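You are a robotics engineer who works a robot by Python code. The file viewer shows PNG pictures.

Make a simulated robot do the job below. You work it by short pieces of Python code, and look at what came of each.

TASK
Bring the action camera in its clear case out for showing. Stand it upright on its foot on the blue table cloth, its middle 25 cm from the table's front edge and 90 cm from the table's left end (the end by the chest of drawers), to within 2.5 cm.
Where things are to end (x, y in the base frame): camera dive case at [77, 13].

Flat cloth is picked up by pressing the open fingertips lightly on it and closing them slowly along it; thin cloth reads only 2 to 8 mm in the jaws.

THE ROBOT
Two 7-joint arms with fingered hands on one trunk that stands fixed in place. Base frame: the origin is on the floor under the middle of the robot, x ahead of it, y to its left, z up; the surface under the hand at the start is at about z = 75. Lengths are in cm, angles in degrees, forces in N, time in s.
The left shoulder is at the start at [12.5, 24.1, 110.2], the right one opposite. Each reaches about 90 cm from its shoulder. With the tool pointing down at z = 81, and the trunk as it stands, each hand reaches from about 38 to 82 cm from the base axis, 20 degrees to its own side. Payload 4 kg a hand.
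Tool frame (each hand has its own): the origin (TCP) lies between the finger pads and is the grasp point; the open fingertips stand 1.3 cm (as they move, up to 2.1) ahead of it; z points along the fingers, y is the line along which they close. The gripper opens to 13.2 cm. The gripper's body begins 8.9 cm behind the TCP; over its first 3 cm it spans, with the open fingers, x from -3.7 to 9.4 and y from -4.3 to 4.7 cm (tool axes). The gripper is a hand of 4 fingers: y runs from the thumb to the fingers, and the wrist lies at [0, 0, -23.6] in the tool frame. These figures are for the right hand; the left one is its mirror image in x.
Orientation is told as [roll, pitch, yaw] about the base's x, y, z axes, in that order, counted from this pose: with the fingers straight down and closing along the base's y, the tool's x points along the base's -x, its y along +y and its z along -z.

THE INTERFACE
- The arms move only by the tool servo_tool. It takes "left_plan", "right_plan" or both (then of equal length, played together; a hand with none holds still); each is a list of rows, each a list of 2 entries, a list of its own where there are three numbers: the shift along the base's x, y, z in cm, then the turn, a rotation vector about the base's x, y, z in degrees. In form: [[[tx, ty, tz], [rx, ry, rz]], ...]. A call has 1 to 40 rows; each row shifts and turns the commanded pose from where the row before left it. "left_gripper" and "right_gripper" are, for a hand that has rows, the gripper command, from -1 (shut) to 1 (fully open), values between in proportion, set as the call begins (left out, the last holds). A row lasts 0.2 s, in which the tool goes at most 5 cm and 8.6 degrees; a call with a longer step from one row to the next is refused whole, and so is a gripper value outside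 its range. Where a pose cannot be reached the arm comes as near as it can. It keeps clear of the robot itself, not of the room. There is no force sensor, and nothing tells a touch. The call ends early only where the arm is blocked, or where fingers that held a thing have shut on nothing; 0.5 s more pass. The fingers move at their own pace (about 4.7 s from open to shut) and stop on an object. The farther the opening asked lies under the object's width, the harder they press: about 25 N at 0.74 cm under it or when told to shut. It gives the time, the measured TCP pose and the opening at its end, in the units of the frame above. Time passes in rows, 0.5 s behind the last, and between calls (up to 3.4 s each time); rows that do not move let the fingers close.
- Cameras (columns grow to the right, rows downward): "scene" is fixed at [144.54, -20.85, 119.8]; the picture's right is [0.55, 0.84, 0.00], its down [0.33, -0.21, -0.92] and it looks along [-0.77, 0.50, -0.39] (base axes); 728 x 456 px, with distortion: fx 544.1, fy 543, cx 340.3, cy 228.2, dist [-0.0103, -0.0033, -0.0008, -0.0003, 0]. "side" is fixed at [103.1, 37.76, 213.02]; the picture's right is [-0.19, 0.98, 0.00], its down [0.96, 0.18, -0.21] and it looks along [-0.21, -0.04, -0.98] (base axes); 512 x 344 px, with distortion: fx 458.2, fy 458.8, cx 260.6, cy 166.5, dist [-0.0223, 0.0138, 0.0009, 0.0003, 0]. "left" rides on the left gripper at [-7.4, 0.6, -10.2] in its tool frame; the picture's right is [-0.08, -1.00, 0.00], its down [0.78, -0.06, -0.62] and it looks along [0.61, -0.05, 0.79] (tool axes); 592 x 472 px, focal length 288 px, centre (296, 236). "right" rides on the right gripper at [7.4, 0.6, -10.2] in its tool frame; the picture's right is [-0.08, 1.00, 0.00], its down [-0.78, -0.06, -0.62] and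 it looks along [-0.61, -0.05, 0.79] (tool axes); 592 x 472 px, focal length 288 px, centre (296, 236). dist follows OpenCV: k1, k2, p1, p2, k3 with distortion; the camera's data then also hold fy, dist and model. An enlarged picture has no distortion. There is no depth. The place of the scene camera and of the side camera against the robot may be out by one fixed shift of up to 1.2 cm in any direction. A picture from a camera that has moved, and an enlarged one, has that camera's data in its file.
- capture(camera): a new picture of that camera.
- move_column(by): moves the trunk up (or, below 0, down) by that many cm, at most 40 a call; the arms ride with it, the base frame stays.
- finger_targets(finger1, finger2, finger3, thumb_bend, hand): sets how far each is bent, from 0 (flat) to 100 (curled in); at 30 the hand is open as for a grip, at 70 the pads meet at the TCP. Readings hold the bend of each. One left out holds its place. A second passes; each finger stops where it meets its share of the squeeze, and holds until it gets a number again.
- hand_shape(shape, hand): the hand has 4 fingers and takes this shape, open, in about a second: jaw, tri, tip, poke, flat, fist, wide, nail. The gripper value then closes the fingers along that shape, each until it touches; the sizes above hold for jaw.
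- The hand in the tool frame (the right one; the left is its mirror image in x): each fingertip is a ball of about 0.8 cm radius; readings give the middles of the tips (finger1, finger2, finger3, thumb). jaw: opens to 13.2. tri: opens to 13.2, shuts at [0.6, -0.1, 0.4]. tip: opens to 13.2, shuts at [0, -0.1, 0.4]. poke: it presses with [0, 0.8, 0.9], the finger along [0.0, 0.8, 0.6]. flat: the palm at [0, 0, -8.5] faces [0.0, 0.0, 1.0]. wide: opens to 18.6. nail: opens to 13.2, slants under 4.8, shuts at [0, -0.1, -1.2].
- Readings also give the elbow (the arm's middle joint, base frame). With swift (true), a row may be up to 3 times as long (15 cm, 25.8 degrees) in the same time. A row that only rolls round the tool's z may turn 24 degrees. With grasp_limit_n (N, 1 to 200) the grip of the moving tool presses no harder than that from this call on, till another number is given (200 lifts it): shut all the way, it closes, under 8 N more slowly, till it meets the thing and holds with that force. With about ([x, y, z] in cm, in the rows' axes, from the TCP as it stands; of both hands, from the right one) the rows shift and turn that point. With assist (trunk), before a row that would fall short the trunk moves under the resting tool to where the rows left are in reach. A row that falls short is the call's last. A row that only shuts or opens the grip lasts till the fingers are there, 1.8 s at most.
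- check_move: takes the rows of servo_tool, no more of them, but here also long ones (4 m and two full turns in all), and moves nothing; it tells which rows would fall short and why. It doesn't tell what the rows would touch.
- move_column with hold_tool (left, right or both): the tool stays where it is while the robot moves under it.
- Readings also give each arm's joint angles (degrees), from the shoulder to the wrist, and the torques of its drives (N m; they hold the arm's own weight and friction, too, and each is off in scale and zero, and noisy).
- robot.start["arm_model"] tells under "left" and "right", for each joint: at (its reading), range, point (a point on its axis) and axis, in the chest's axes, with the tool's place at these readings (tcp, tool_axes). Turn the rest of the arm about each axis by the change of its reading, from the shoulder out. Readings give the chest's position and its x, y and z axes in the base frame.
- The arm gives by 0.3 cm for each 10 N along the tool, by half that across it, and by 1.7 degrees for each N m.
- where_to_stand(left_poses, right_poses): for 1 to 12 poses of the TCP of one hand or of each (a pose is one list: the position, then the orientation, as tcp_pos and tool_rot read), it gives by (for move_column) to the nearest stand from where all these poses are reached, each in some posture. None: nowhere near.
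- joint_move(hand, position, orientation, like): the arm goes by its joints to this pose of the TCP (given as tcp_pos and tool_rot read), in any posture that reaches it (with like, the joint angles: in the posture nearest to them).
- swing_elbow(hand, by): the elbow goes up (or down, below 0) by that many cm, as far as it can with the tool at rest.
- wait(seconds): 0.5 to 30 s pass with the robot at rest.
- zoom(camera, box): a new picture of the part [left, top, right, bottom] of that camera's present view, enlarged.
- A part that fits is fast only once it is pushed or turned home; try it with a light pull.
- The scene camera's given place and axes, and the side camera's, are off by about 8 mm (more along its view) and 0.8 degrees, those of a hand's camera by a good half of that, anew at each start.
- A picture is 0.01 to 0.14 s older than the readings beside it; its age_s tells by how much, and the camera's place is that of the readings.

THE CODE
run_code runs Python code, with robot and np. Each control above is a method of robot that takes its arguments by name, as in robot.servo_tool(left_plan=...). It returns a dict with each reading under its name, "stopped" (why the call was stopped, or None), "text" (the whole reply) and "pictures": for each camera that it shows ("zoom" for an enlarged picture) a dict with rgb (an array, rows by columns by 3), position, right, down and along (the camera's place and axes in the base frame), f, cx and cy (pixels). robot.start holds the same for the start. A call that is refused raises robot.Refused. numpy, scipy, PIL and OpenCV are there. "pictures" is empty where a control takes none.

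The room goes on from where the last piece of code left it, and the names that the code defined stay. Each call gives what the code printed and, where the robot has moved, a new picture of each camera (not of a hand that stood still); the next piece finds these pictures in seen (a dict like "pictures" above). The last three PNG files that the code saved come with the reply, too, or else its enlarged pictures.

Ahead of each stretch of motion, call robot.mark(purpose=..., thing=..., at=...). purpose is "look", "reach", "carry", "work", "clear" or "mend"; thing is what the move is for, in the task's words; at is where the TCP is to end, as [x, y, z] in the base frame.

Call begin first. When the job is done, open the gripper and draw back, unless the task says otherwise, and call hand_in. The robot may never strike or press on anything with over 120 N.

Request:
begin()

```text
The code runs in /workdir/runs/start0.
time: 0.0
left_tcp_pos: [47.46, 42.44, 110.66]
left_tool_rot: [0.0, 0.0, -0.1]
left_finger_gap: 13.19
left_shape: jaw
left_bend: [30.0, 30.0, 30.0, 30.0]
left_fingertips: [[-2.33, 7.33, 0.44], [0.0, 7.34, 0.55], [2.25, 7.34, 0.45], [0.03, -7.54, 0.36]]
left_joint angles: [169.5, -16.8, -54.8, 102.1, 32.7, -76.4, 31.9]
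left_joint torques: [11.4, -0.21, -4.02, -5.34, 0.1, 0.01, 0.05]
left_elbow: [29.71, 16.32, 139.06]
right_tcp_pos: [52.54, 4.44, 97.54]
right_tool_rot: [0.0, 0.0, 0.1]
right_finger_gap: 13.19
right_shape: jaw
right_bend: [30.0, 30.0, 30.0, 30.0]
right_fingertips: [[2.26, 7.43, 0.5], [-0.01, 7.46, 0.49], [-2.29, 7.4, 0.51], [-0.02, -7.41, 0.49]]
right_joint angles: [160.2, -8.1, 43.0, 91.6, -22.8, -57.6, -37.3]
right_joint torques: [16.45, 8.68, 3.87, -6.76, 0.15, 0.29, -0.11]
right_elbow: [34.28, -17.27, 136.2]
trunk travel left (down, up): [-11.9, 23.3]
chest position: [10.66, -0.07, 110.77]
chest axes: [[0.9562, 0.0004, -0.2928], [-0.0004, 1.0, 0.0], [0.2928, 0.0001, 0.9562]]
at 0 s; pictures: scene, right, left, side
```

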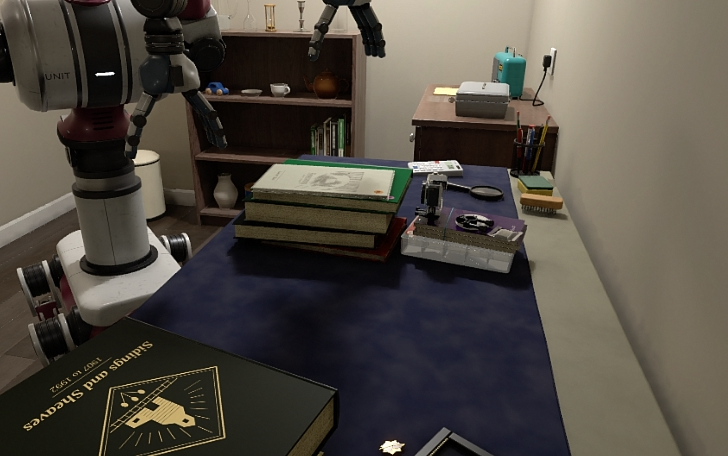

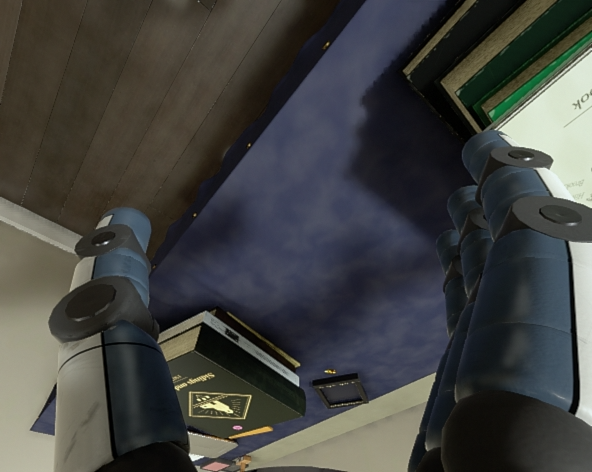

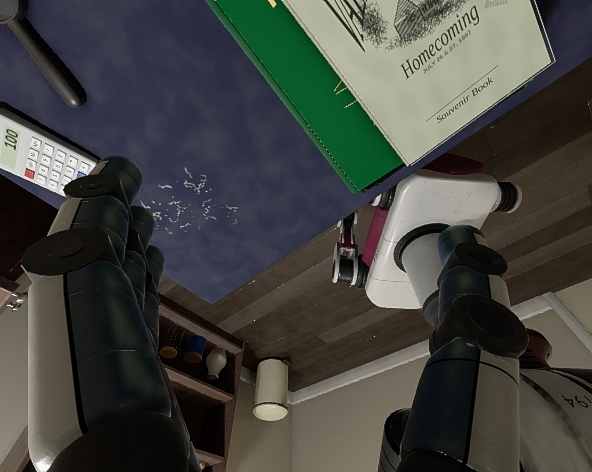

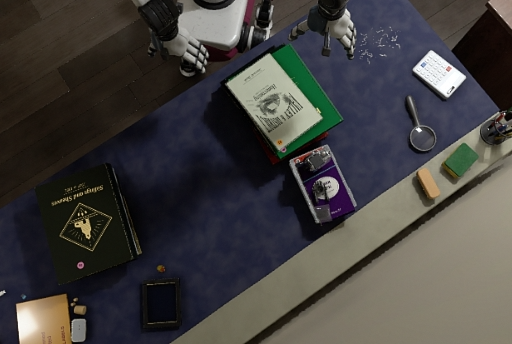

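```python
from PIL import Image
import cv2
S=robot.start
print(S.keys())
for k,p in S['pictures'].items():
    print(k,{a:b for a,b in p.items() if a!='rgb'})
z1=robot.zoom(camera='scene',box=[390,160,540,280])
z2=robot.zoom(camera='side',box=[275,135,375,235])
z3=robot.zoom(camera='scene',box=[400,165,470,235])
for i,z in enumerate([z1,z2,z3]):
    p=z['pictures']['zoom']; Image.fromarray(p['rgb']).save(f'z{i}.png'); print(p['rgb'].shape,{a:b for a,b in p.items() if a!='rgb'})
print(S['arm_model'])
```

```text
dict_keys(['stopped', 'text', 'time', 'left_tcp_pos', 'left_tool_rot', 'left_finger_gap', 'left_shape', 'left_bend', 'left_fingertips', 'left_joint angles', 'left_joint torques', 'left_elbow', 'right_tcp_pos', 'right_tool_rot', 'right_finger_gap', 'right_shape', 'right_bend', 'right_fingertips', 'right_joint angles', 'right_joint torques', 'right_elbow', 'trunk travel left (down, up)', 'chest position', 'chest axes', 'pictures', 'arm_model'])
scene {'position': array([144.54, -20.85, 119.8 ]), 'right': array([0.5459, 0.8379, 0.    ]), 'down': array([ 0.3288, -0.2142, -0.9198]), 'along': array([-0.7706,  0.5021, -0.3924]), 'f': 544.1, 'cx': 340.3, 'cy': 228.2, 'fy': 543.0, 'dist': array([-0.0103, -0.0033, -0.0008, -0.0003,  0.    ]), 'model': 'radial', 'age_s': 0.08}
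right {'position': array([ 45.14,   5.17, 107.76]), 'right': array([7.650e-02, 9.971e-01, 4.000e-04]), 'down': array([ 0.7847, -0.0604,  0.6169]), 'along': array([ 0.615 , -0.0469, -0.787 ]), 'f': 287.5, 'cx': 296.0, 'cy': 236.0, 'age_s': 0.051}
left {'position': array([ 54.84,  42.97, 120.77]), 'right': array([ 0.0769, -0.997 , -0.0013]), 'down': array([-0.7851, -0.0613,  0.6164]), 'along': array([-0.6146, -0.0464, -0.7875]), 'f': 287.5, 'cx': 296.0, 'cy': 236.0, 'age_s': 0.049}
side {'position': array([103.1 ,  37.76, 213.02]), 'right': array([-0.1887,  0.982 ,  0.    ]), 'down': array([ 0.9597,  0.1844, -0.2121]), 'along': array([-0.2083, -0.04  , -0.9772]), 'f': 458.2, 'cx': 260.6, 'cy': 166.5, 'fy': 458.8, 'dist': array([-0.0223,  0.0138,  0.0009,  0.0003,  0.    ]), 'model': 'radial', 'age_s': 0.074}
(453, 728, 3) {'position': array([144.54, -20.85, 119.8 ]), 'right': array([0.5459, 0.8379, 0.    ]), 'down': array([ 0.3288, -0.2142, -0.9198]), 'along': array([-0.7706,  0.5021, -0.3924]), 'f': 2048.6, 'cx': -106.4, 'cy': 257.4, 'age_s': 0.08}
(346, 512, 3) {'position': array([103.1 ,  37.76, 213.02]), 'right': array([-0.1887,  0.982 ,  0.    ]), 'down': array([ 0.9597,  0.1844, -0.2121]), 'along': array([-0.2083, -0.04  , -0.9772]), 'f': 1583.8, 'cx': 32.9, 'cy': 108.9, 'age_s': 0.074}
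(453, 728, 3) {'position': array([144.54, -20.85, 119.8 ]), 'right': array([0.5459, 0.8379, 0.    ]), 'down': array([ 0.3288, -0.2142, -0.9198]), 'along': array([-0.7706,  0.5021, -0.3924]), 'f': 3513.7, 'cx': -248.0, 'cy': 409.2, 'age_s': 0.08}
{'left': {'at': [169.54, -16.75, -54.76, 102.15, 32.66, -76.4, 31.92], 'range': [[-66.0, 170.0], [-23.0, 147.0], [-147.0, 147.0], [2.0, 144.0], [-164.0, 164.0], [-115.0, 115.0], [-172.0, 172.0]], 'point': [[2.0, 17.02, 0.0], [2.0, 24.12, 0.0], [3.79, 21.15, 9.7], [9.82, 16.6, 32.7], [16.41, 24.61, 34.83], [28.47, 42.39, 33.23], [30.08, 42.39, 27.97]], 'axis': [[0.0, -1.0, 0.0], [-0.9834, 0.0, 0.1816], [-0.1739, 0.2883, -0.9416], [-0.7729, 0.5526, 0.3119], [-0.56, -0.8252, 0.0743], [0.8118, -0.5285, 0.2486], [-0.2929, -0.0002, 0.9561]], 'slides': [False, False, False, False, False, False, False], 'tcp': [35.39, 42.39, 10.63], 'tool_axes': [[-0.9561, -0.0003, -0.2929], [-0.0004, 1.0, 0.0001], [0.2929, 0.0002, -0.9561]]}, 'right': {'at': [160.22, -8.11, 43.05, 91.58, -22.76, -57.55, -37.29], 'range': [[-66.0, 170.0], [-23.0, 147.0], [-147.0, 147.0], [2.0, 144.0], [-164.0, 164.0], [-115.0, 115.0], [-172.0, 172.0]], 'point': [[2.0, -17.02, 0.0], [2.0, -24.12, 0.0], [5.45, -22.67, 9.59], [15.49, -17.22, 30.94], [23.11, -9.93, 30.06], [37.02, 4.54, 22.24], [38.63, 4.54, 16.98]], 'axis': [[0.0, -1.0, 0.0], [0.941, 0.0, -0.3384], [0.335, 0.141, 0.9316], [-0.6772, 0.7235, 0.134], [0.6456, 0.6716, -0.3634], [0.761, -0.6054, 0.2331], [0.2928, 0.0, -0.9562]], 'slides': [False, False, False, False, False, False, False], 'tcp': [43.94, 4.54, -0.36], 'tool_axes': [[-0.9562, -0.0006, -0.2928], [-0.0005, 1.0, -0.0002], [0.2928, 0.0, -0.9562]]}}
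at 0 s; pictures: z0.png, z1.png, z2.png
```

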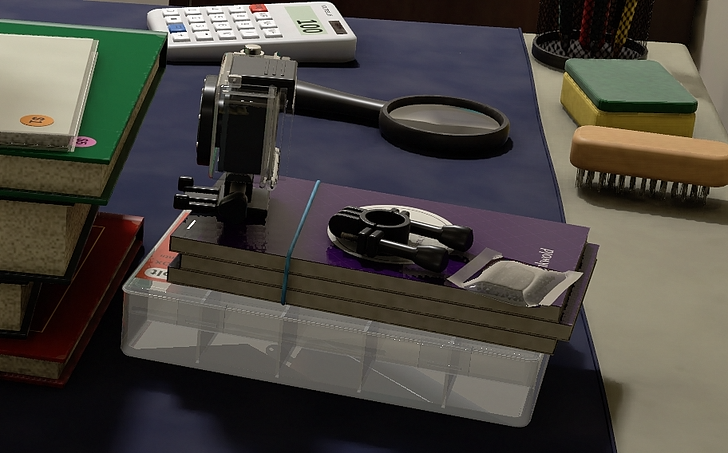

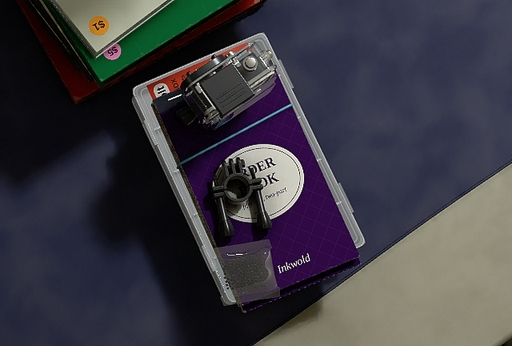

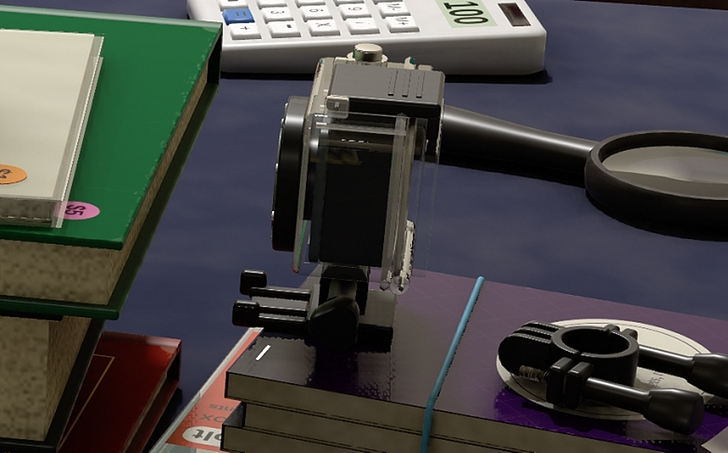

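```python
def ray(p,u,v):
    if 'dist' in p:
        K=np.array([[p['f'],0,p['cx']],[0,p.get('fy',p['f']),p['cy']],[0,0,1]])
        x,y=cv2.undistortPoints(np.array([[[u,v]]],float),K,np.array(p['dist']))[0,0]
    else:
        x=(u-p['cx'])/p['f'];y=(v-p['cy'])/p['f']
    d=x*np.array(p['right'])+y*np.array(p['down'])+np.array(p['along'])
    return np.array(p['position'],float),d/np.linalg.norm(d)
def onz(p,u,v,z):
    o,d=ray(p,u,v);return o+d*(z-o[2])/d[2]
def tri(*obs):
    A=np.zeros((3,3));b=np.zeros(3);rs=[]
    for p,u,v in obs:
        o,d=ray(p,u,v);M=np.eye(3)-np.outer(d,d);A+=M;b+=M@o;rs.append((o,M))
    X=np.linalg.solve(A,b)
    return X.round(2),[round(float(np.linalg.norm(M@(X-o))),2) for o,M in rs]
def proj(p,X):
    d=np.array(X,float)-np.array(p['position']);z=d@p['along'];x=d@p['right']/z;y=d@p['down']/z
    if 'dist' in p:
        k1,k2,p1,p2,k3=p['dist'];r=x*x+y*y;s=1+k1*r+k2*r*r
        x,y=x*s+2*p1*x*y+p2*(r+2*x*x),y*s+p1*(r+2*y*y)+2*p2*x*y
    return np.array([p['cx']+p['f']*x,p['cy']+p.get('fy',p['f'])*y])
def zm(cam,box,name,scale=1):
    p=robot.zoom(camera=cam,box=box)['pictures']['zoom']
    if scale!=1:
        p=dict(p);p['rgb']=cv2.resize(p['rgb'],None,fx=scale,fy=scale,interpolation=cv2.INTER_CUBIC)
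        p['f']*=scale;p['cx']=(p['cx']+.5)*scale-.5;p['cy']=(p['cy']+.5)*scale-.5
    Image.fromarray(p['rgb']).save(name);return p
sc=S['pictures']['scene'];sd=S['pictures']['side']
zs=zm('side',[290,140,340,180],'a.png',2)
zc=zm('scene',[405,168,460,232],'b.png',2)
Image.fromarray(cv2.resize(sd['rgb'],None,fx=2.5,fy=2.5,interpolation=cv2.INTER_CUBIC)).save('c.png')
print(proj(sd,[77,13,75]),proj(sc,[77,13,75]))
for uv in [(0,207),(200,81),(300,18),(410,0),(499,109),(330,232),(170,343)]: print(uv,onz(sd,*uv,75))
```

```text
[197.75980474 165.4047708 ] [286.88318591 301.80609835]
(0, 207) [100.97246388 -43.40812393  75.        ]
(200, 81) [49.74261459  7.65380511 75.        ]
(300, 18) [21.62698392 35.44661097 75.        ]
(410, 0) [ 7.9408643  70.65282387 75.        ]
(499, 109) [ 40.92638239 103.14401679  75.        ]
(330, 232) [89.42235384 56.27410571 75.        ]
(170, 343) [129.07872424  16.4243282   75.        ]
at 0 s; pictures: a.png, b.png, c.png
```

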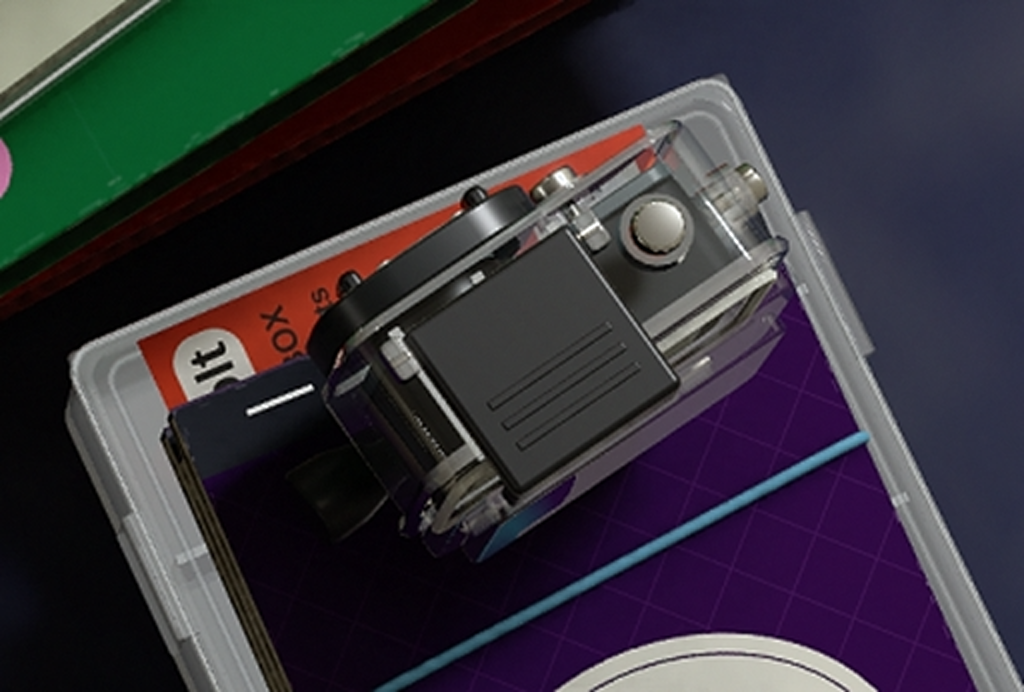

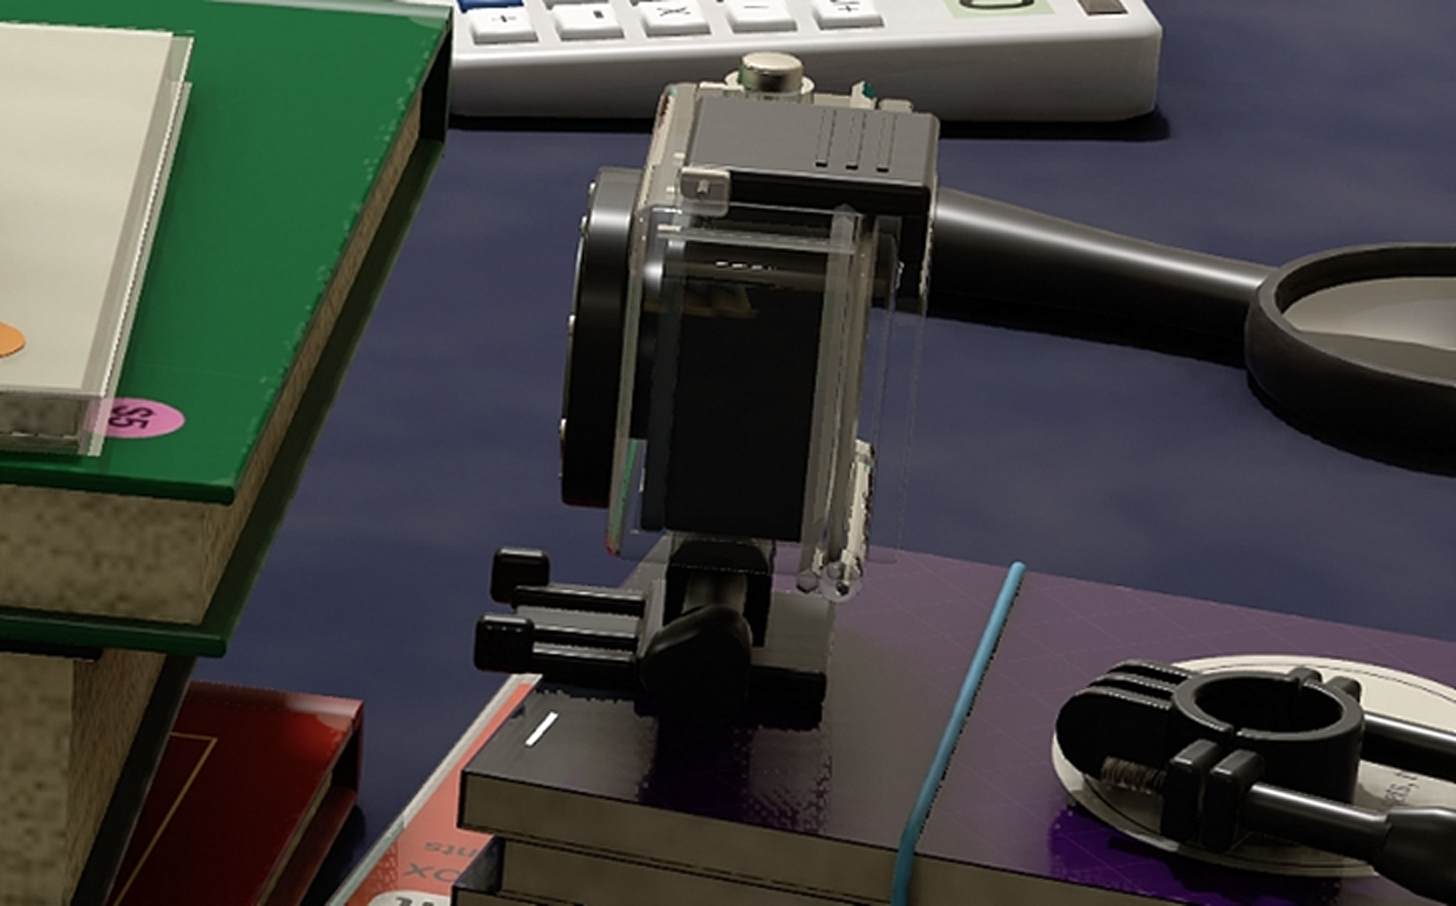

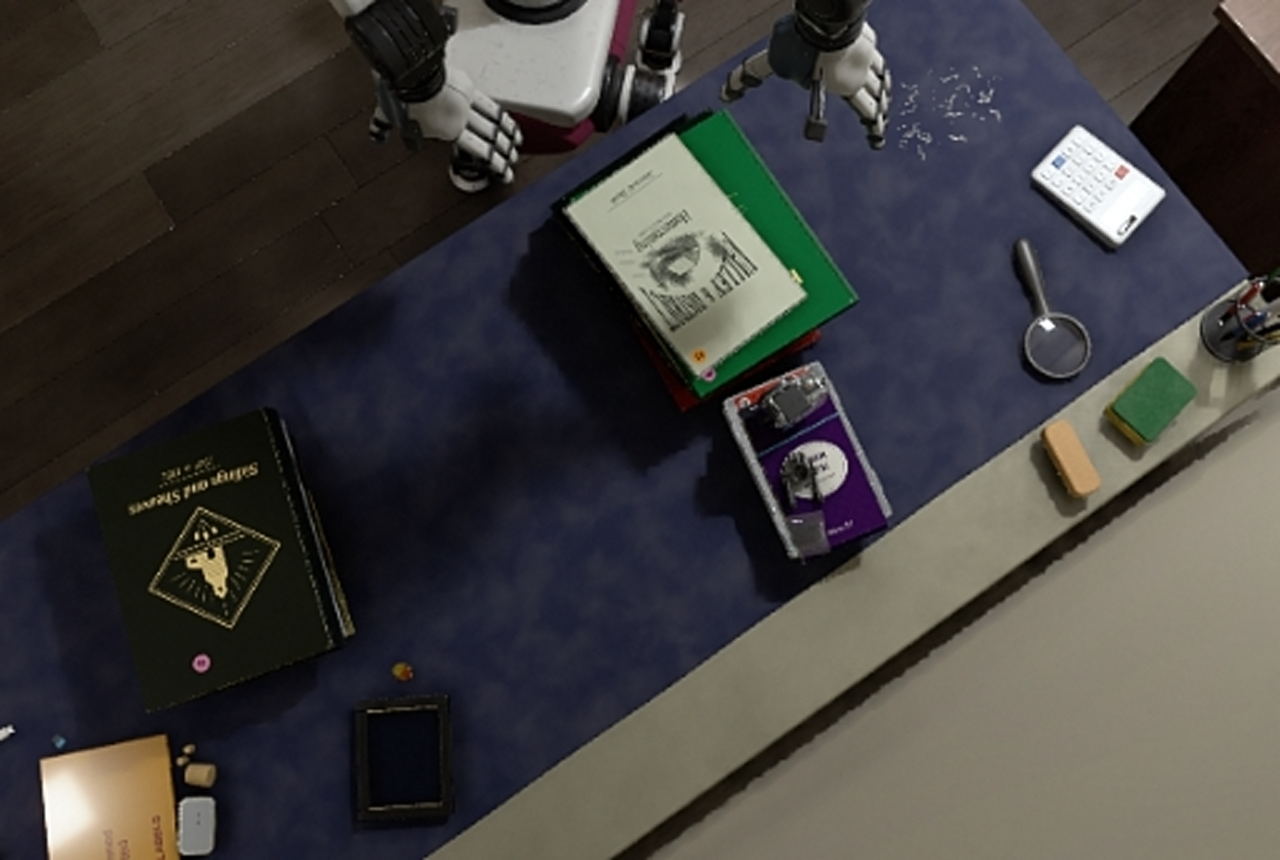

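```python
Z0=z1['pictures']['zoom'];Z1=z2['pictures']['zoom']
print('button',tri((zs,657,226),(zc,772,63)))
print('latch near back',tri((zs,518,490),(zc,930,184)))
print('latch far back',tri((zs,680,382),(zc,938,116)))
print('latch far front',tri((zs,567,229),(zc,700,98)))
print('latch near front',tri((zs,408,334),(zc,684,167)))
print('nb corner',tri((zs,171,412),(zc,465,769)))
print('staple',tri((zs,280,400),(zc,542,729)))
print('band far',tri((zs,866,437),(zc,1019,567)))
print('pink',tri((Z1,112,51),(zc,135,417)))
print('orange',tri((Z1,99,26),(Z0,37,120)))
print('green corner',tri((sd,858/2.5,299/2.5),(Z0,167,33)))
print('green corner near',tri((Z1,101,83),(zc,232,492)))
print('gold',tri((sd,402/2.5,672/2.5),(sc,392,447)))
print('mag',tri((sd,1057/2.5,345/2.5),(Z0,443,117)))
print('calc red',tri((sd,1122/2.5,172/2.5),(Z0,258,7)))
for uv in [(0,520),(200,393),(500,200),(700,80),(1020,0),(1130,128),(1245,270)]: print(uv,onz(sd,uv[0]/2.5,uv[1]/2.5,75).round(1))
for uv in [(130,315),(230,222),(303,155),(400,161),(506,167),(570,455)]: print(uv,onz(sc,*uv,75).round(1))
```

```text
button (array([69.74, 49.46, 88.52]), [0.37, 0.37])
latch near back (array([74.44, 47.97, 88.34]), [0.37, 0.37])
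latch far back (array([72.17, 50.26, 88.27]), [0.38, 0.38])
latch far front (array([69.97, 48.02, 88.32]), [0.33, 0.33])
latch near front (array([72.19, 45.77, 88.34]), [0.32, 0.32])
nb corner (array([72.33, 42.48, 80.53]), [0.29, 0.29])
staple (array([71.78, 44.29, 80.52]), [0.3, 0.3])
band far (array([70.51, 54.29, 80.37]), [0.33, 0.33])
pink (array([70.14, 38.31, 85.7 ]), [0.34, 0.34])
orange (array([68.42, 36.83, 86.56]), [0.28, 0.28])
green corner (array([57.97, 53.82, 85.56]), [0.4, 0.4])
green corner near (array([72.9 , 37.84, 85.59]), [0.25, 0.25])
gold (array([109.48,   8.83,  74.04]), [0.02, 0.02])
mag (array([55.35, 80.7 , 74.59]), [0.47, 0.47])
calc red (array([30.97, 86.17, 75.48]), [0.56, 0.56])
(0, 520) [101.3 -43.3  75. ]
(200, 393) [ 81.3 -23.6  75. ]
(500, 200) [49.4  7.6 75. ]
(700, 80) [27.9 29.8 75. ]
(1020, 0) [ 8.1 70.  75. ]
(1130, 128) [23.9 86.4 75. ]
(1245, 270) [ 40.7 102.8  75. ]
(130, 315) [67.4 -9.  75. ]
(230, 222) [40.7 18.4 75. ]
(303, 155) [ 2.3 58.2 75. ]
(400, 161) [23.7 78.9 75. ]
(506, 167) [ 45.  100.5  75. ]
(570, 455) [121.5  23.3  75. ]
at 0 s; pictures: none, as the robot has not moved
```

```python
print(robot.where_to_stand(left_poses=[[71.5,48.2,86.5,0,0,-45],[71.5,48.2,98,0,0,-45],[77,13,80,0,0,-45],[77,13,95,0,0,-45]])['text'])
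print(robot.check_move(left_plan=[[[24,5.8,-13],[0,0,-45]],[[0,0,-11],[0,0,0]],[[0,0,10],[0,0,0]],[[5.5,-35.2,0],[0,0,0]],[[0,0,-17],[0,0,0]]])['text'])
pa=zm('side',[270,0,370,70],'a.png',2)
pb=zm('scene',[295,0,405,70],'b.png',1.5)
pc=zm('side',[130,15,230,85],'c.png',2)
from scipy.spatial.transform import Rotation as Rot
R0=np.diag([-1.,1,-1])
def Rtool(rpy): return Rot.from_euler('xyz',rpy,degrees=True).as_matrix()@R0
def tips(r,h): return np.array(r[h+'_tcp_pos'])+np.array(r[h+'_fingertips'])@Rtool(r[h+'_tool_rot']).T
def draw(p,pts,name,rad=0.8):
    im=np.ascontiguousarray(p['rgb'].copy())
    for X in pts:
        uv=proj(p,X);z=(np.array(X)-p['position'])@p['along']
        cv2.circle(im,tuple(int(round(a)) for a in uv),max(1,int(p['f']*rad/z)),(255,60,60),1)
    Image.fromarray(im).save(name)
draw(pa,tips(S,'left'),'a.png');draw(pb,tips(S,'left'),'b.png');draw(pc,tips(S,'right'),'c.png')
```

```text
by: -10.0
every row is in reach
left fingertips at the last pose, as now bent (base frame): [[83.9, 16.6, 79.1], [82.3, 18.2, 79.1], [80.7, 19.9, 79.1], [71.7, 7.6, 79.2]]
at 0 s; pictures: scene, side, a.png, b.png, c.png
```

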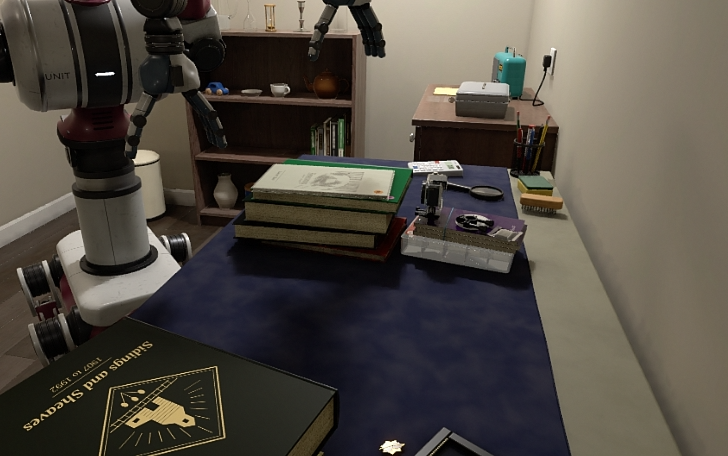

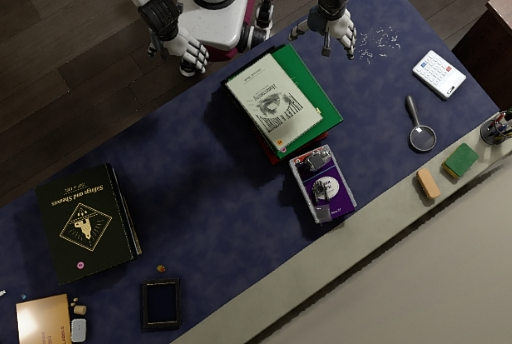

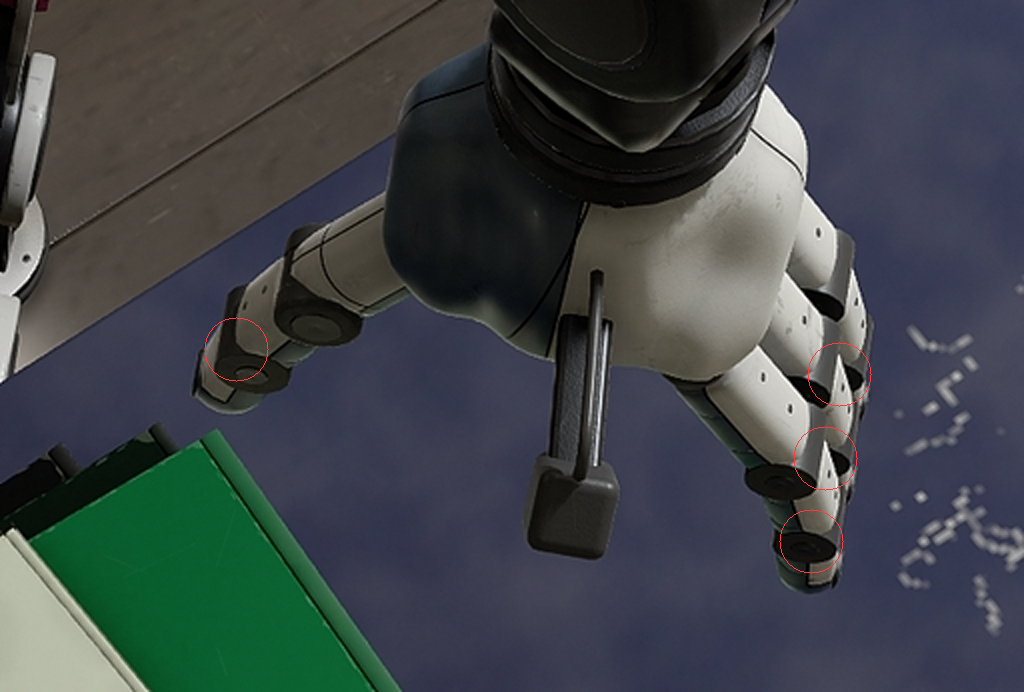

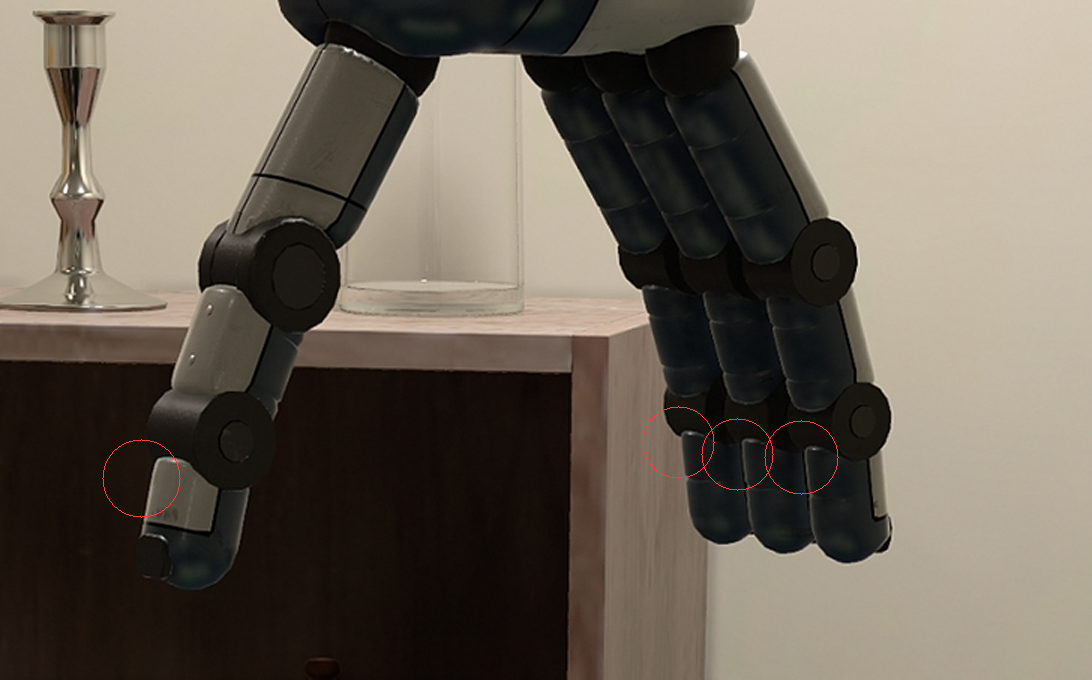

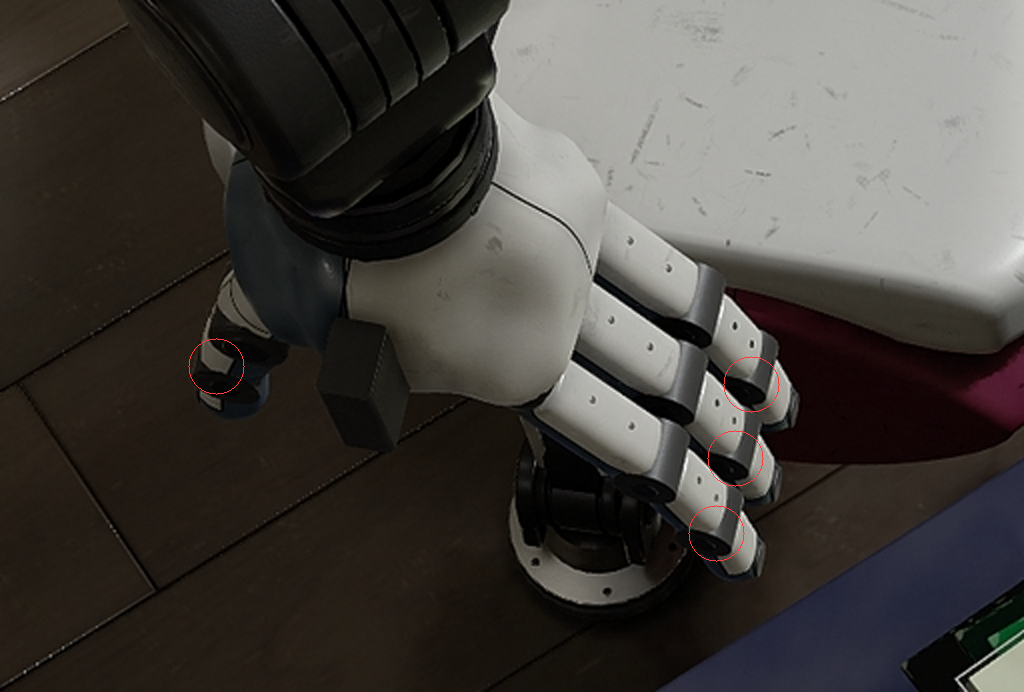

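```python
pd=zm('scene',[115,90,235,165],'a.png',1.5)
draw(pd,tips(S,'right'),'a.png')
pl=zm('left',[0,0,592,330],'b.png',2.2)
pr=zm('right',[150,0,592,472],'c.png',2.2)
for p in (pl,pr): print(p['rgb'].shape,p['f'],p['cx'],p['cy'])
```

```text
(1038, 1302, 3) 632.5 651.8000000000001 519.8000000000001
(1038, 1302, 3) 632.5 651.8000000000001 519.8000000000001
at 0 s; pictures: a.png, b.png, c.png
```

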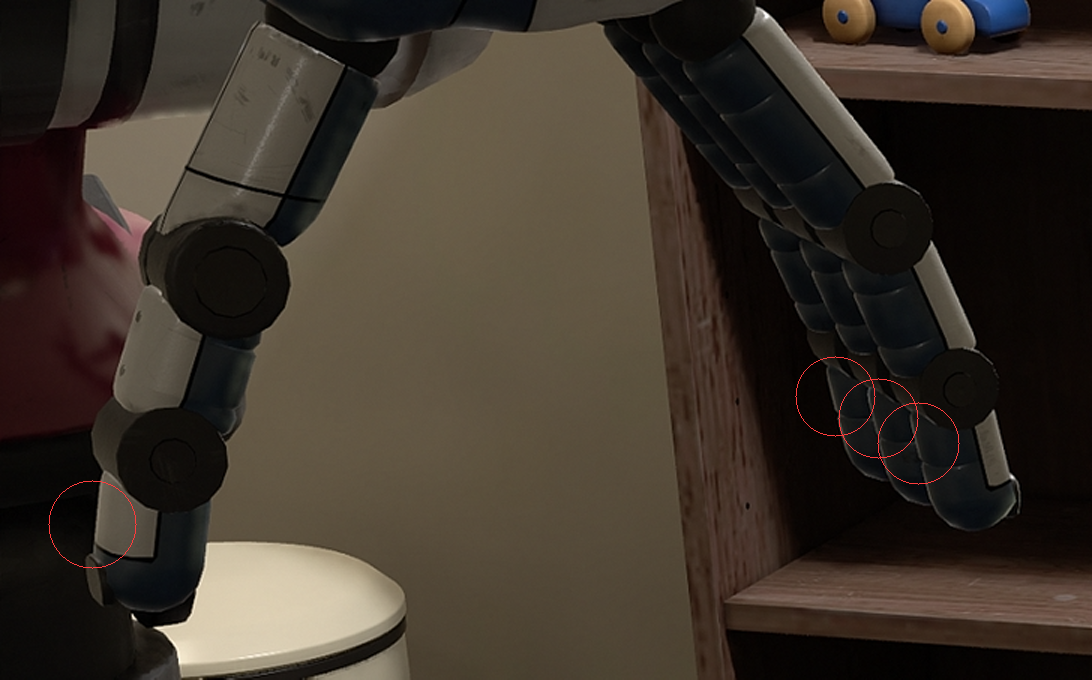

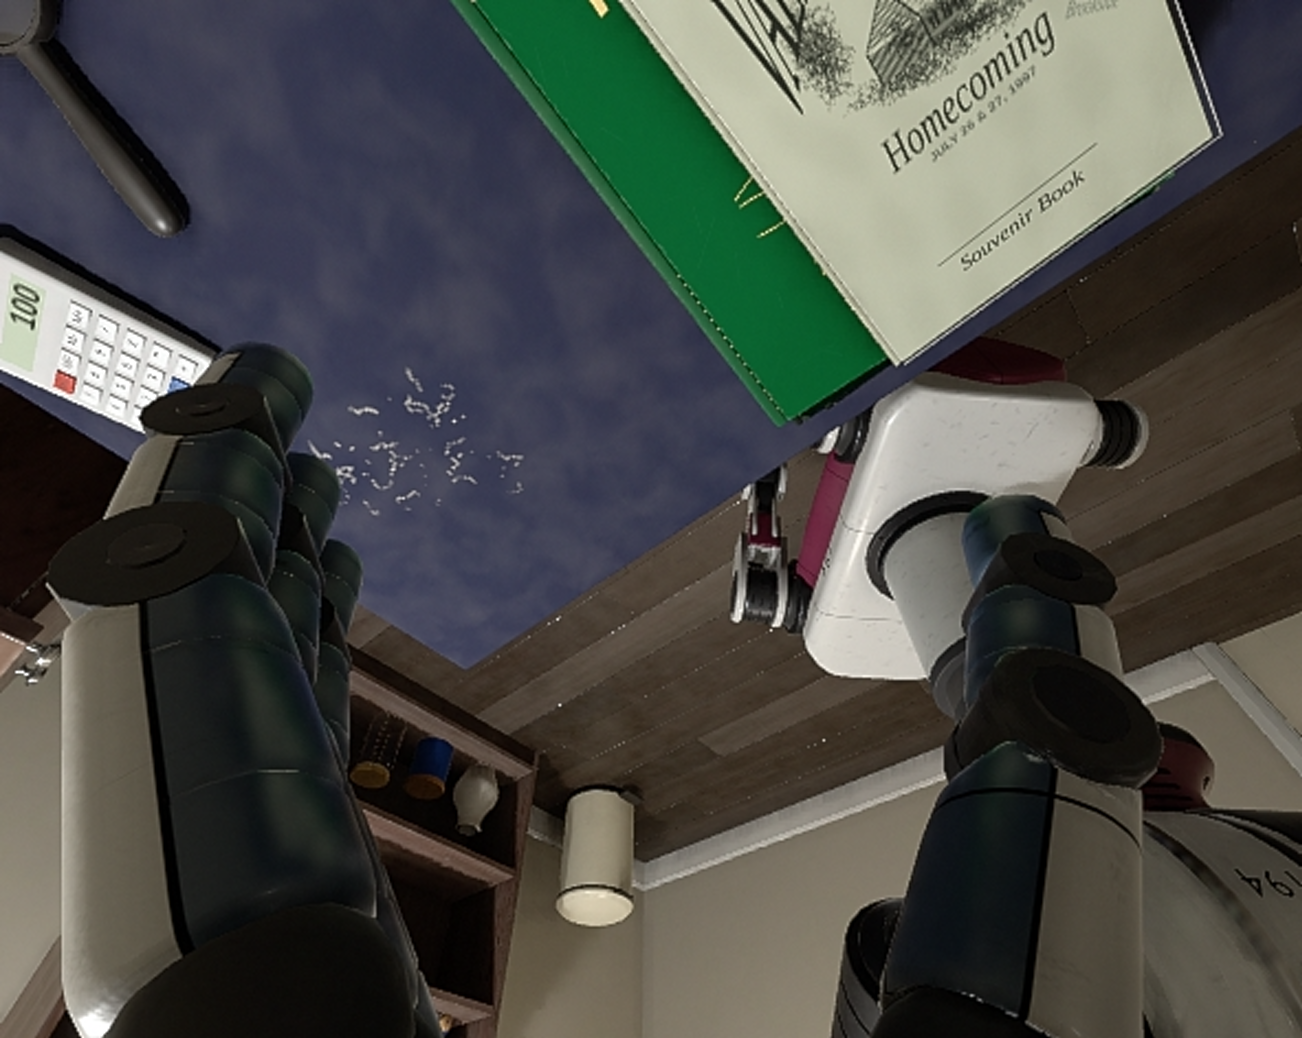

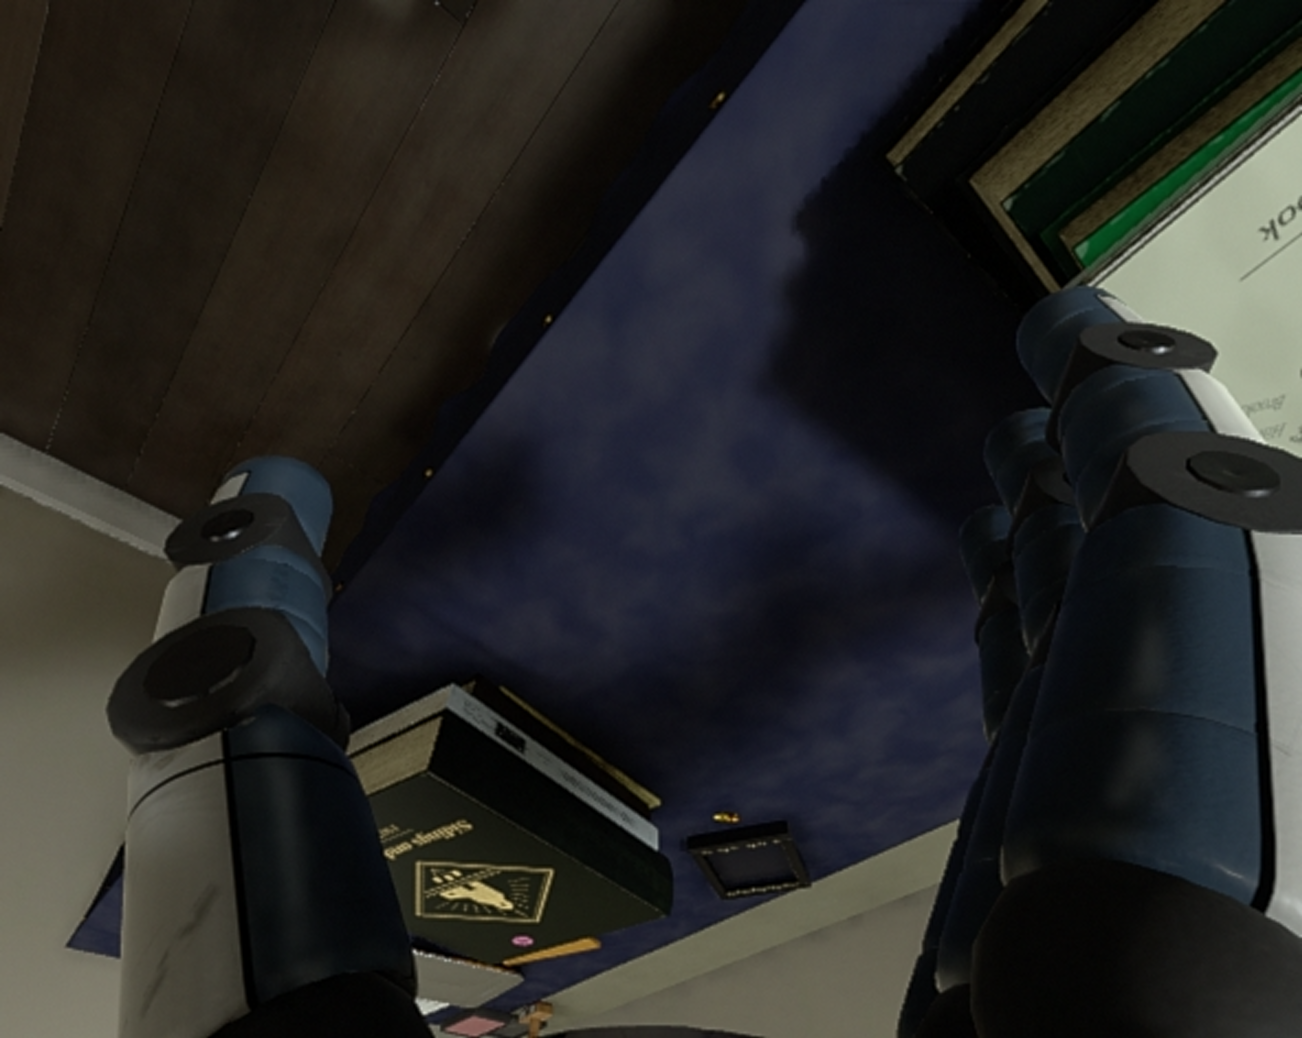

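```python
pe=zm('side',[210,35,360,170],'a.png',2.2)
pf=zm('scene',[225,150,425,270],'b.png',1.7)
pg=zm('side',[390,30,512,160],'c.png',2.2)
```

```text
at 0 s; pictures: a.png, b.png, c.png
```

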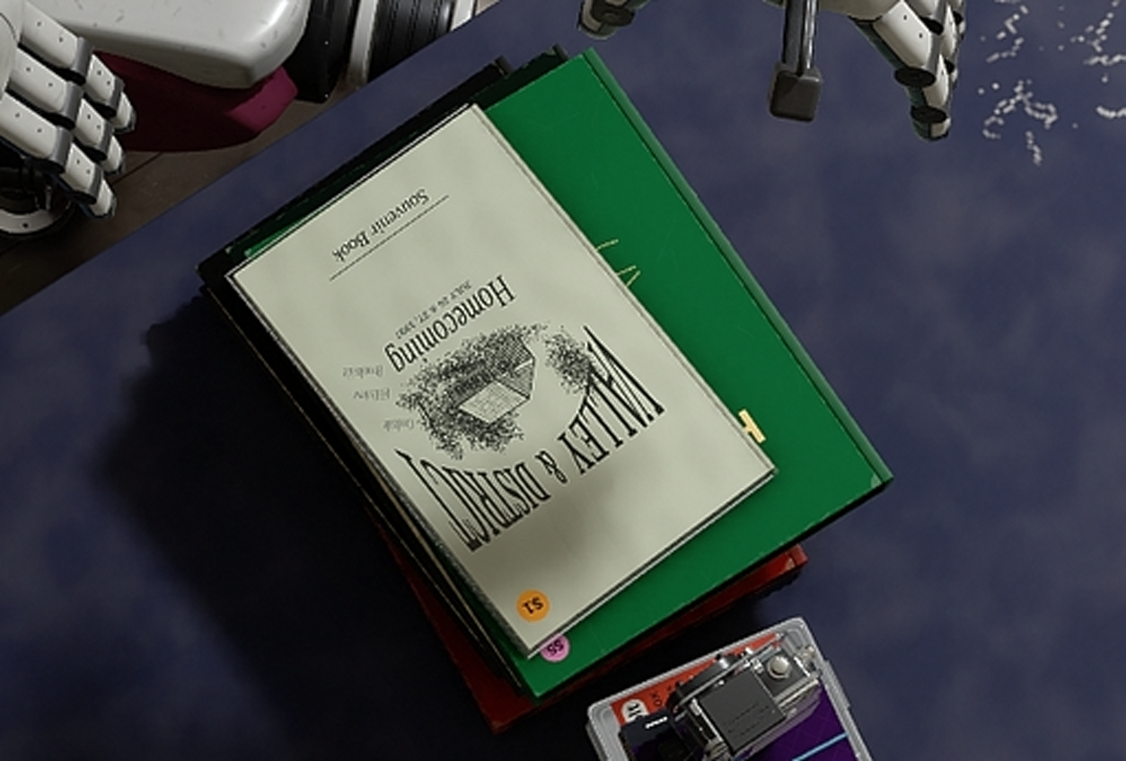

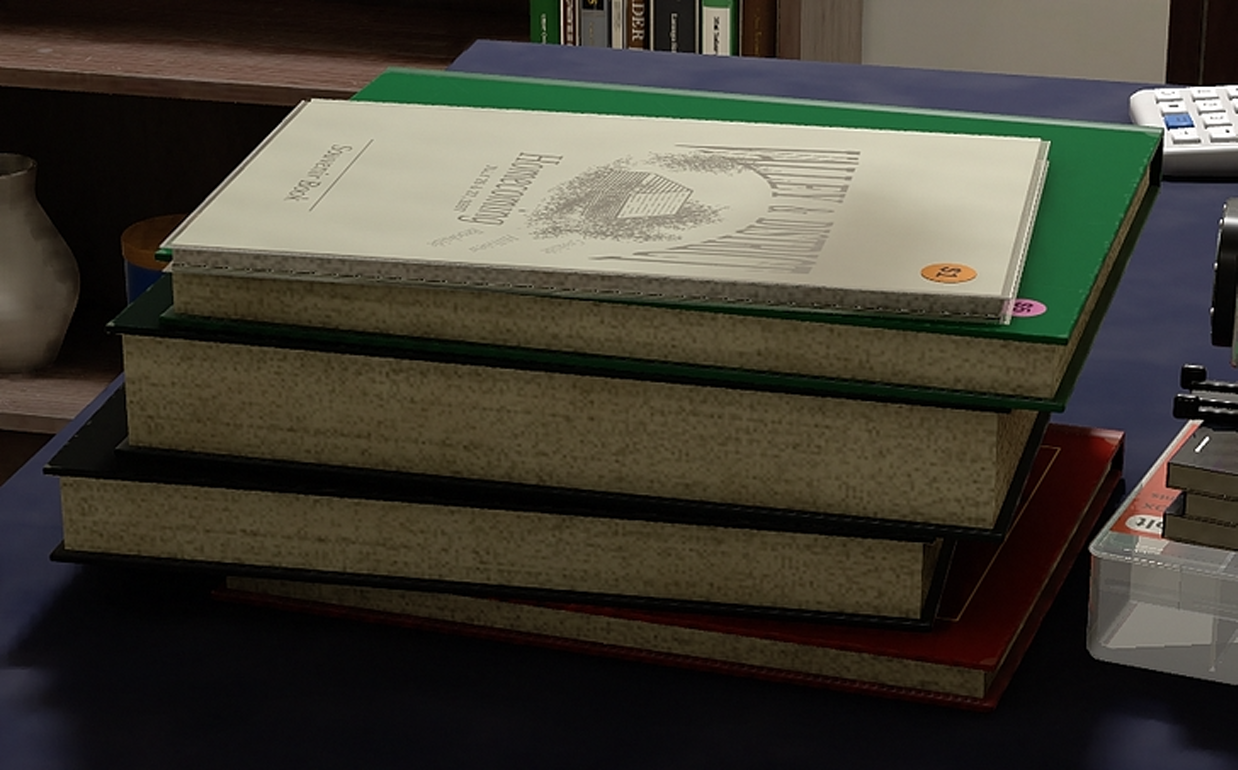

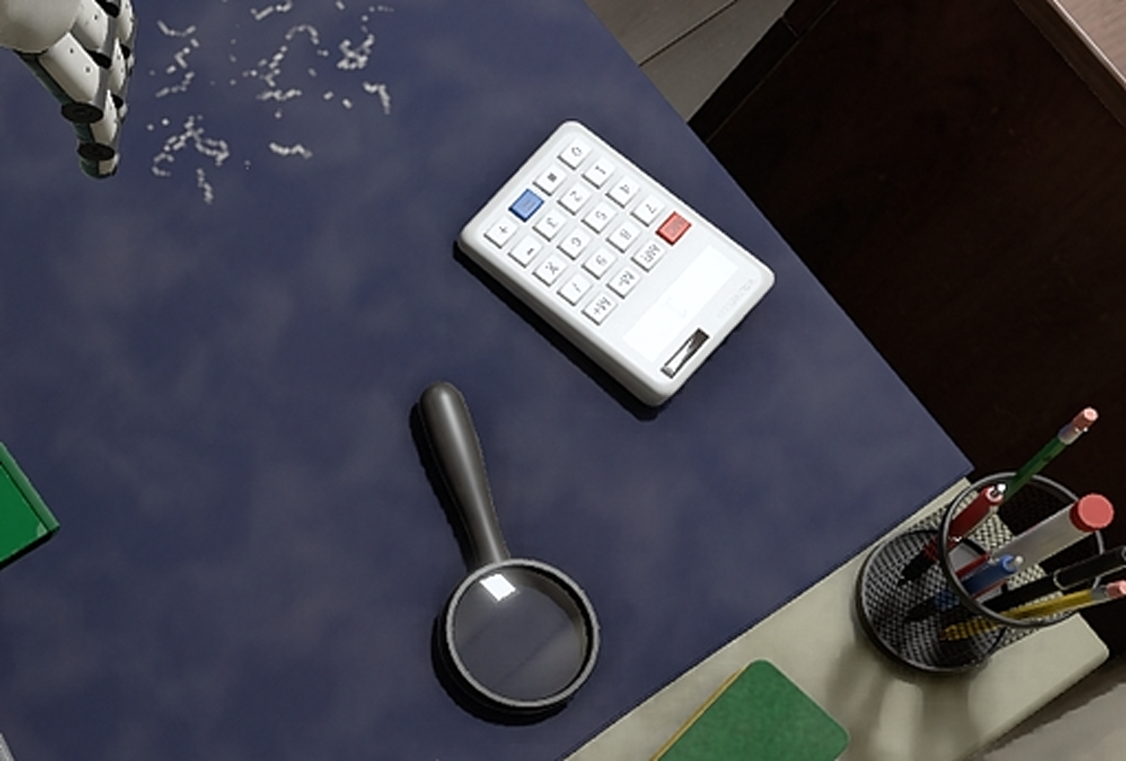

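```python
from scipy.optimize import least_squares
for p in (sc,zc,Z0,pb,pd,pf): p['cam']='scene'
for p in (sd,zs,Z1,pa,pc,pe,pg): p['cam']='side'
pl['cam']='left';pr['cam']='right'
TL=tips(S,'left');TR=tips(S,'right')
known=[(TL[3],pb,193,546),(TL[0],pb,848,526),(TL[1],pb,784,518),(TL[2],pb,724,509),
(TR[3],pd,152,564),(TR[0],pd,972,487),
(TL[3],pa,230,380),(TL[0],pa,809,561),(TR[3],pc,238,388),(TR[0],pc,732,555),(TR[1],pc,750,480),(TR[2],pc,768,405),
(TL[3],pl,1015,541),(TL[0],pl,261,391),(TL[1],pl,297,492),(TL[2],pl,326,572),
(TR[3],pr,275,508),(TR[0],pr,1075,338),(TR[1],pr,1030,450),(TR[2],pr,998,540)]
pts={'button':[(zs,657,226),(zc,772,63)],'lnb':[(zs,518,490),(zc,930,184)],'lfb':[(zs,680,382),(zc,938,116)],
'lff':[(zs,567,229),(zc,700,98)],'lnf':[(zs,408,334),(zc,684,167)],'nb':[(zs,171,412),(zc,465,769)],
'staple':[(zs,280,400),(zc,542,729)],'band':[(zs,866,437),(zc,1019,567)],
'orange':[(pe,533,605),(pf,948,273)],'gnear':[(pe,536,696),(pf,1068,339)],'gfar':[(pe,890,477),(pf,1161,130)],
'gback':[(pe,590,48),(pf,388,69),(pl,779,427)],
'line1':[(pe,330,280),(pf,309,211),(pl,1097,143),(pr,1241,280)],'line2':[(pe,448,196),(pf,373,139),(pl,939,266)],
'wc':[(pe,475,103),(pf,304,99),(pl,897,365)],'V':[(pe,591,325),(pf,676,144),(pl,803,113)],
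'red':[(pg,674,227),(Z0,258,7),(pl,64,383)],'blue':[(pg,527,204),(pf,1179,118)],
'corner':[(pf,477,40),(pl,467,669)],'clothc':[(pg,974,468),(Z0,521,28)],
'gold':[(sd,160.5,268.5),(sc,392,447),(pr,726,817)],'crumb':[(pg,290,150),(pl,363,410)],'crumb2':[(pg,209,199),(pl,407,370)],
'pink2':[(sd,80.2,265),(pr,522,941)],'dia1':[(sd,111.8,216.3),(sc,217,366),(pr,554,869)],
'redc':[(pe,496,731),(pf,997,667)]}
cams=['scene','side','left','right']
def corr(p,x):
    i=cams.index(p['cam']);t=x[6*i:6*i+3];r=x[6*i+3:6*i+6]
    A=np.array([p['right'],p['down'],p['along']]).T
    q=dict(p);q['position']=np.array(p['position'])+A@t+(x[24:27] if i<2 else 0)
    B=A@Rot.from_rotvec(np.radians(r)).as_matrix();q['right'],q['down'],q['along']=B.T
    return q
def solve():
    names=list(pts);X0=np.array([tri(*pts[n])[0] for n in names])
    def res(x):
        r=list(x[:27]/np.array([.45,.45,.7,.5,.5,.5]*2+[.25,.25,.4,.3,.3,.3]*2+[.5]*3))
        for X,p,u,v in known:
            q=corr(p,x);z=(X-q['position'])@q['along'];r+=list((proj(q,X)-[u,v])/q['f']*z/.12)
        for n,X in zip(names,x[27:].reshape(-1,3)):
            for p,u,v in pts[n]:
                q=corr(p,x);s=0.7 if 'dist' in p else 2.0
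                if p['f']>5000:s=4
                r+=list((proj(q,X)-[u,v])/s)
        return np.array(r)
    o=least_squares(res,np.r_[np.zeros(27),X0.ravel()],loss='soft_l1')
    print(o.x[:24].reshape(4,6).round(2),o.x[24:27].round(2),'rms',np.sqrt(np.mean(o.fun**2)).round(2),np.abs(o.fun).max().round(1))
    P=dict(zip(names,o.x[27:].reshape(-1,3)))
    return o.x[:27],P
cx_,P=solve()
for n in P: print(n,P[n].round(2))
```

```text
[[-0.2  -0.07 -0.39  0.18 -0.2  -0.5 ]
 [ 0.1  -0.05 -0.8  -0.04 -0.14  0.18]
 [-0.11 -0.58 -0.42 -0.02  0.15 -0.02]
 [-0.09  0.06  0.54  0.02  0.41  0.09]] [-0.04 -0.14  0.76] rms 3.91 35.1
button [69.69 48.94 89.88]
lnb [74.4  47.46 89.71]
lfb [72.13 49.74 89.65]
lff [69.92 47.5  89.67]
lnf [72.13 45.26 89.68]
nb [72.31 41.96 81.87]
staple [71.76 43.77 81.87]
band [70.5  53.75 81.81]
orange [68.32 36.29 87.79]
gnear [72.81 37.32 86.9 ]
gfar [57.89 53.23 86.92]
gback [36.94 33.83 86.92]
line1 [52.95 22.7  87.77]
line2 [47.15 27.95 87.81]
wc [41.64 28.26 87.76]
V [52.98 36.31 87.84]
red [30.94 85.45 77.07]
blue [30.95 77.39 76.83]
corner [-2.78 59.31 75.23]
clothc [ 41.13 103.75  75.18]
gold [109.59   8.28  75.38]
crumb [29.4  64.3  75.36]
crumb2 [33.23 60.2  75.45]
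pink2 [112.45 -11.97  84.83]
dia1 [97.85 -6.55 84.74]
redc [72.65 35.4  76.71]
at 0 s; pictures: none, as the robot has not moved
```

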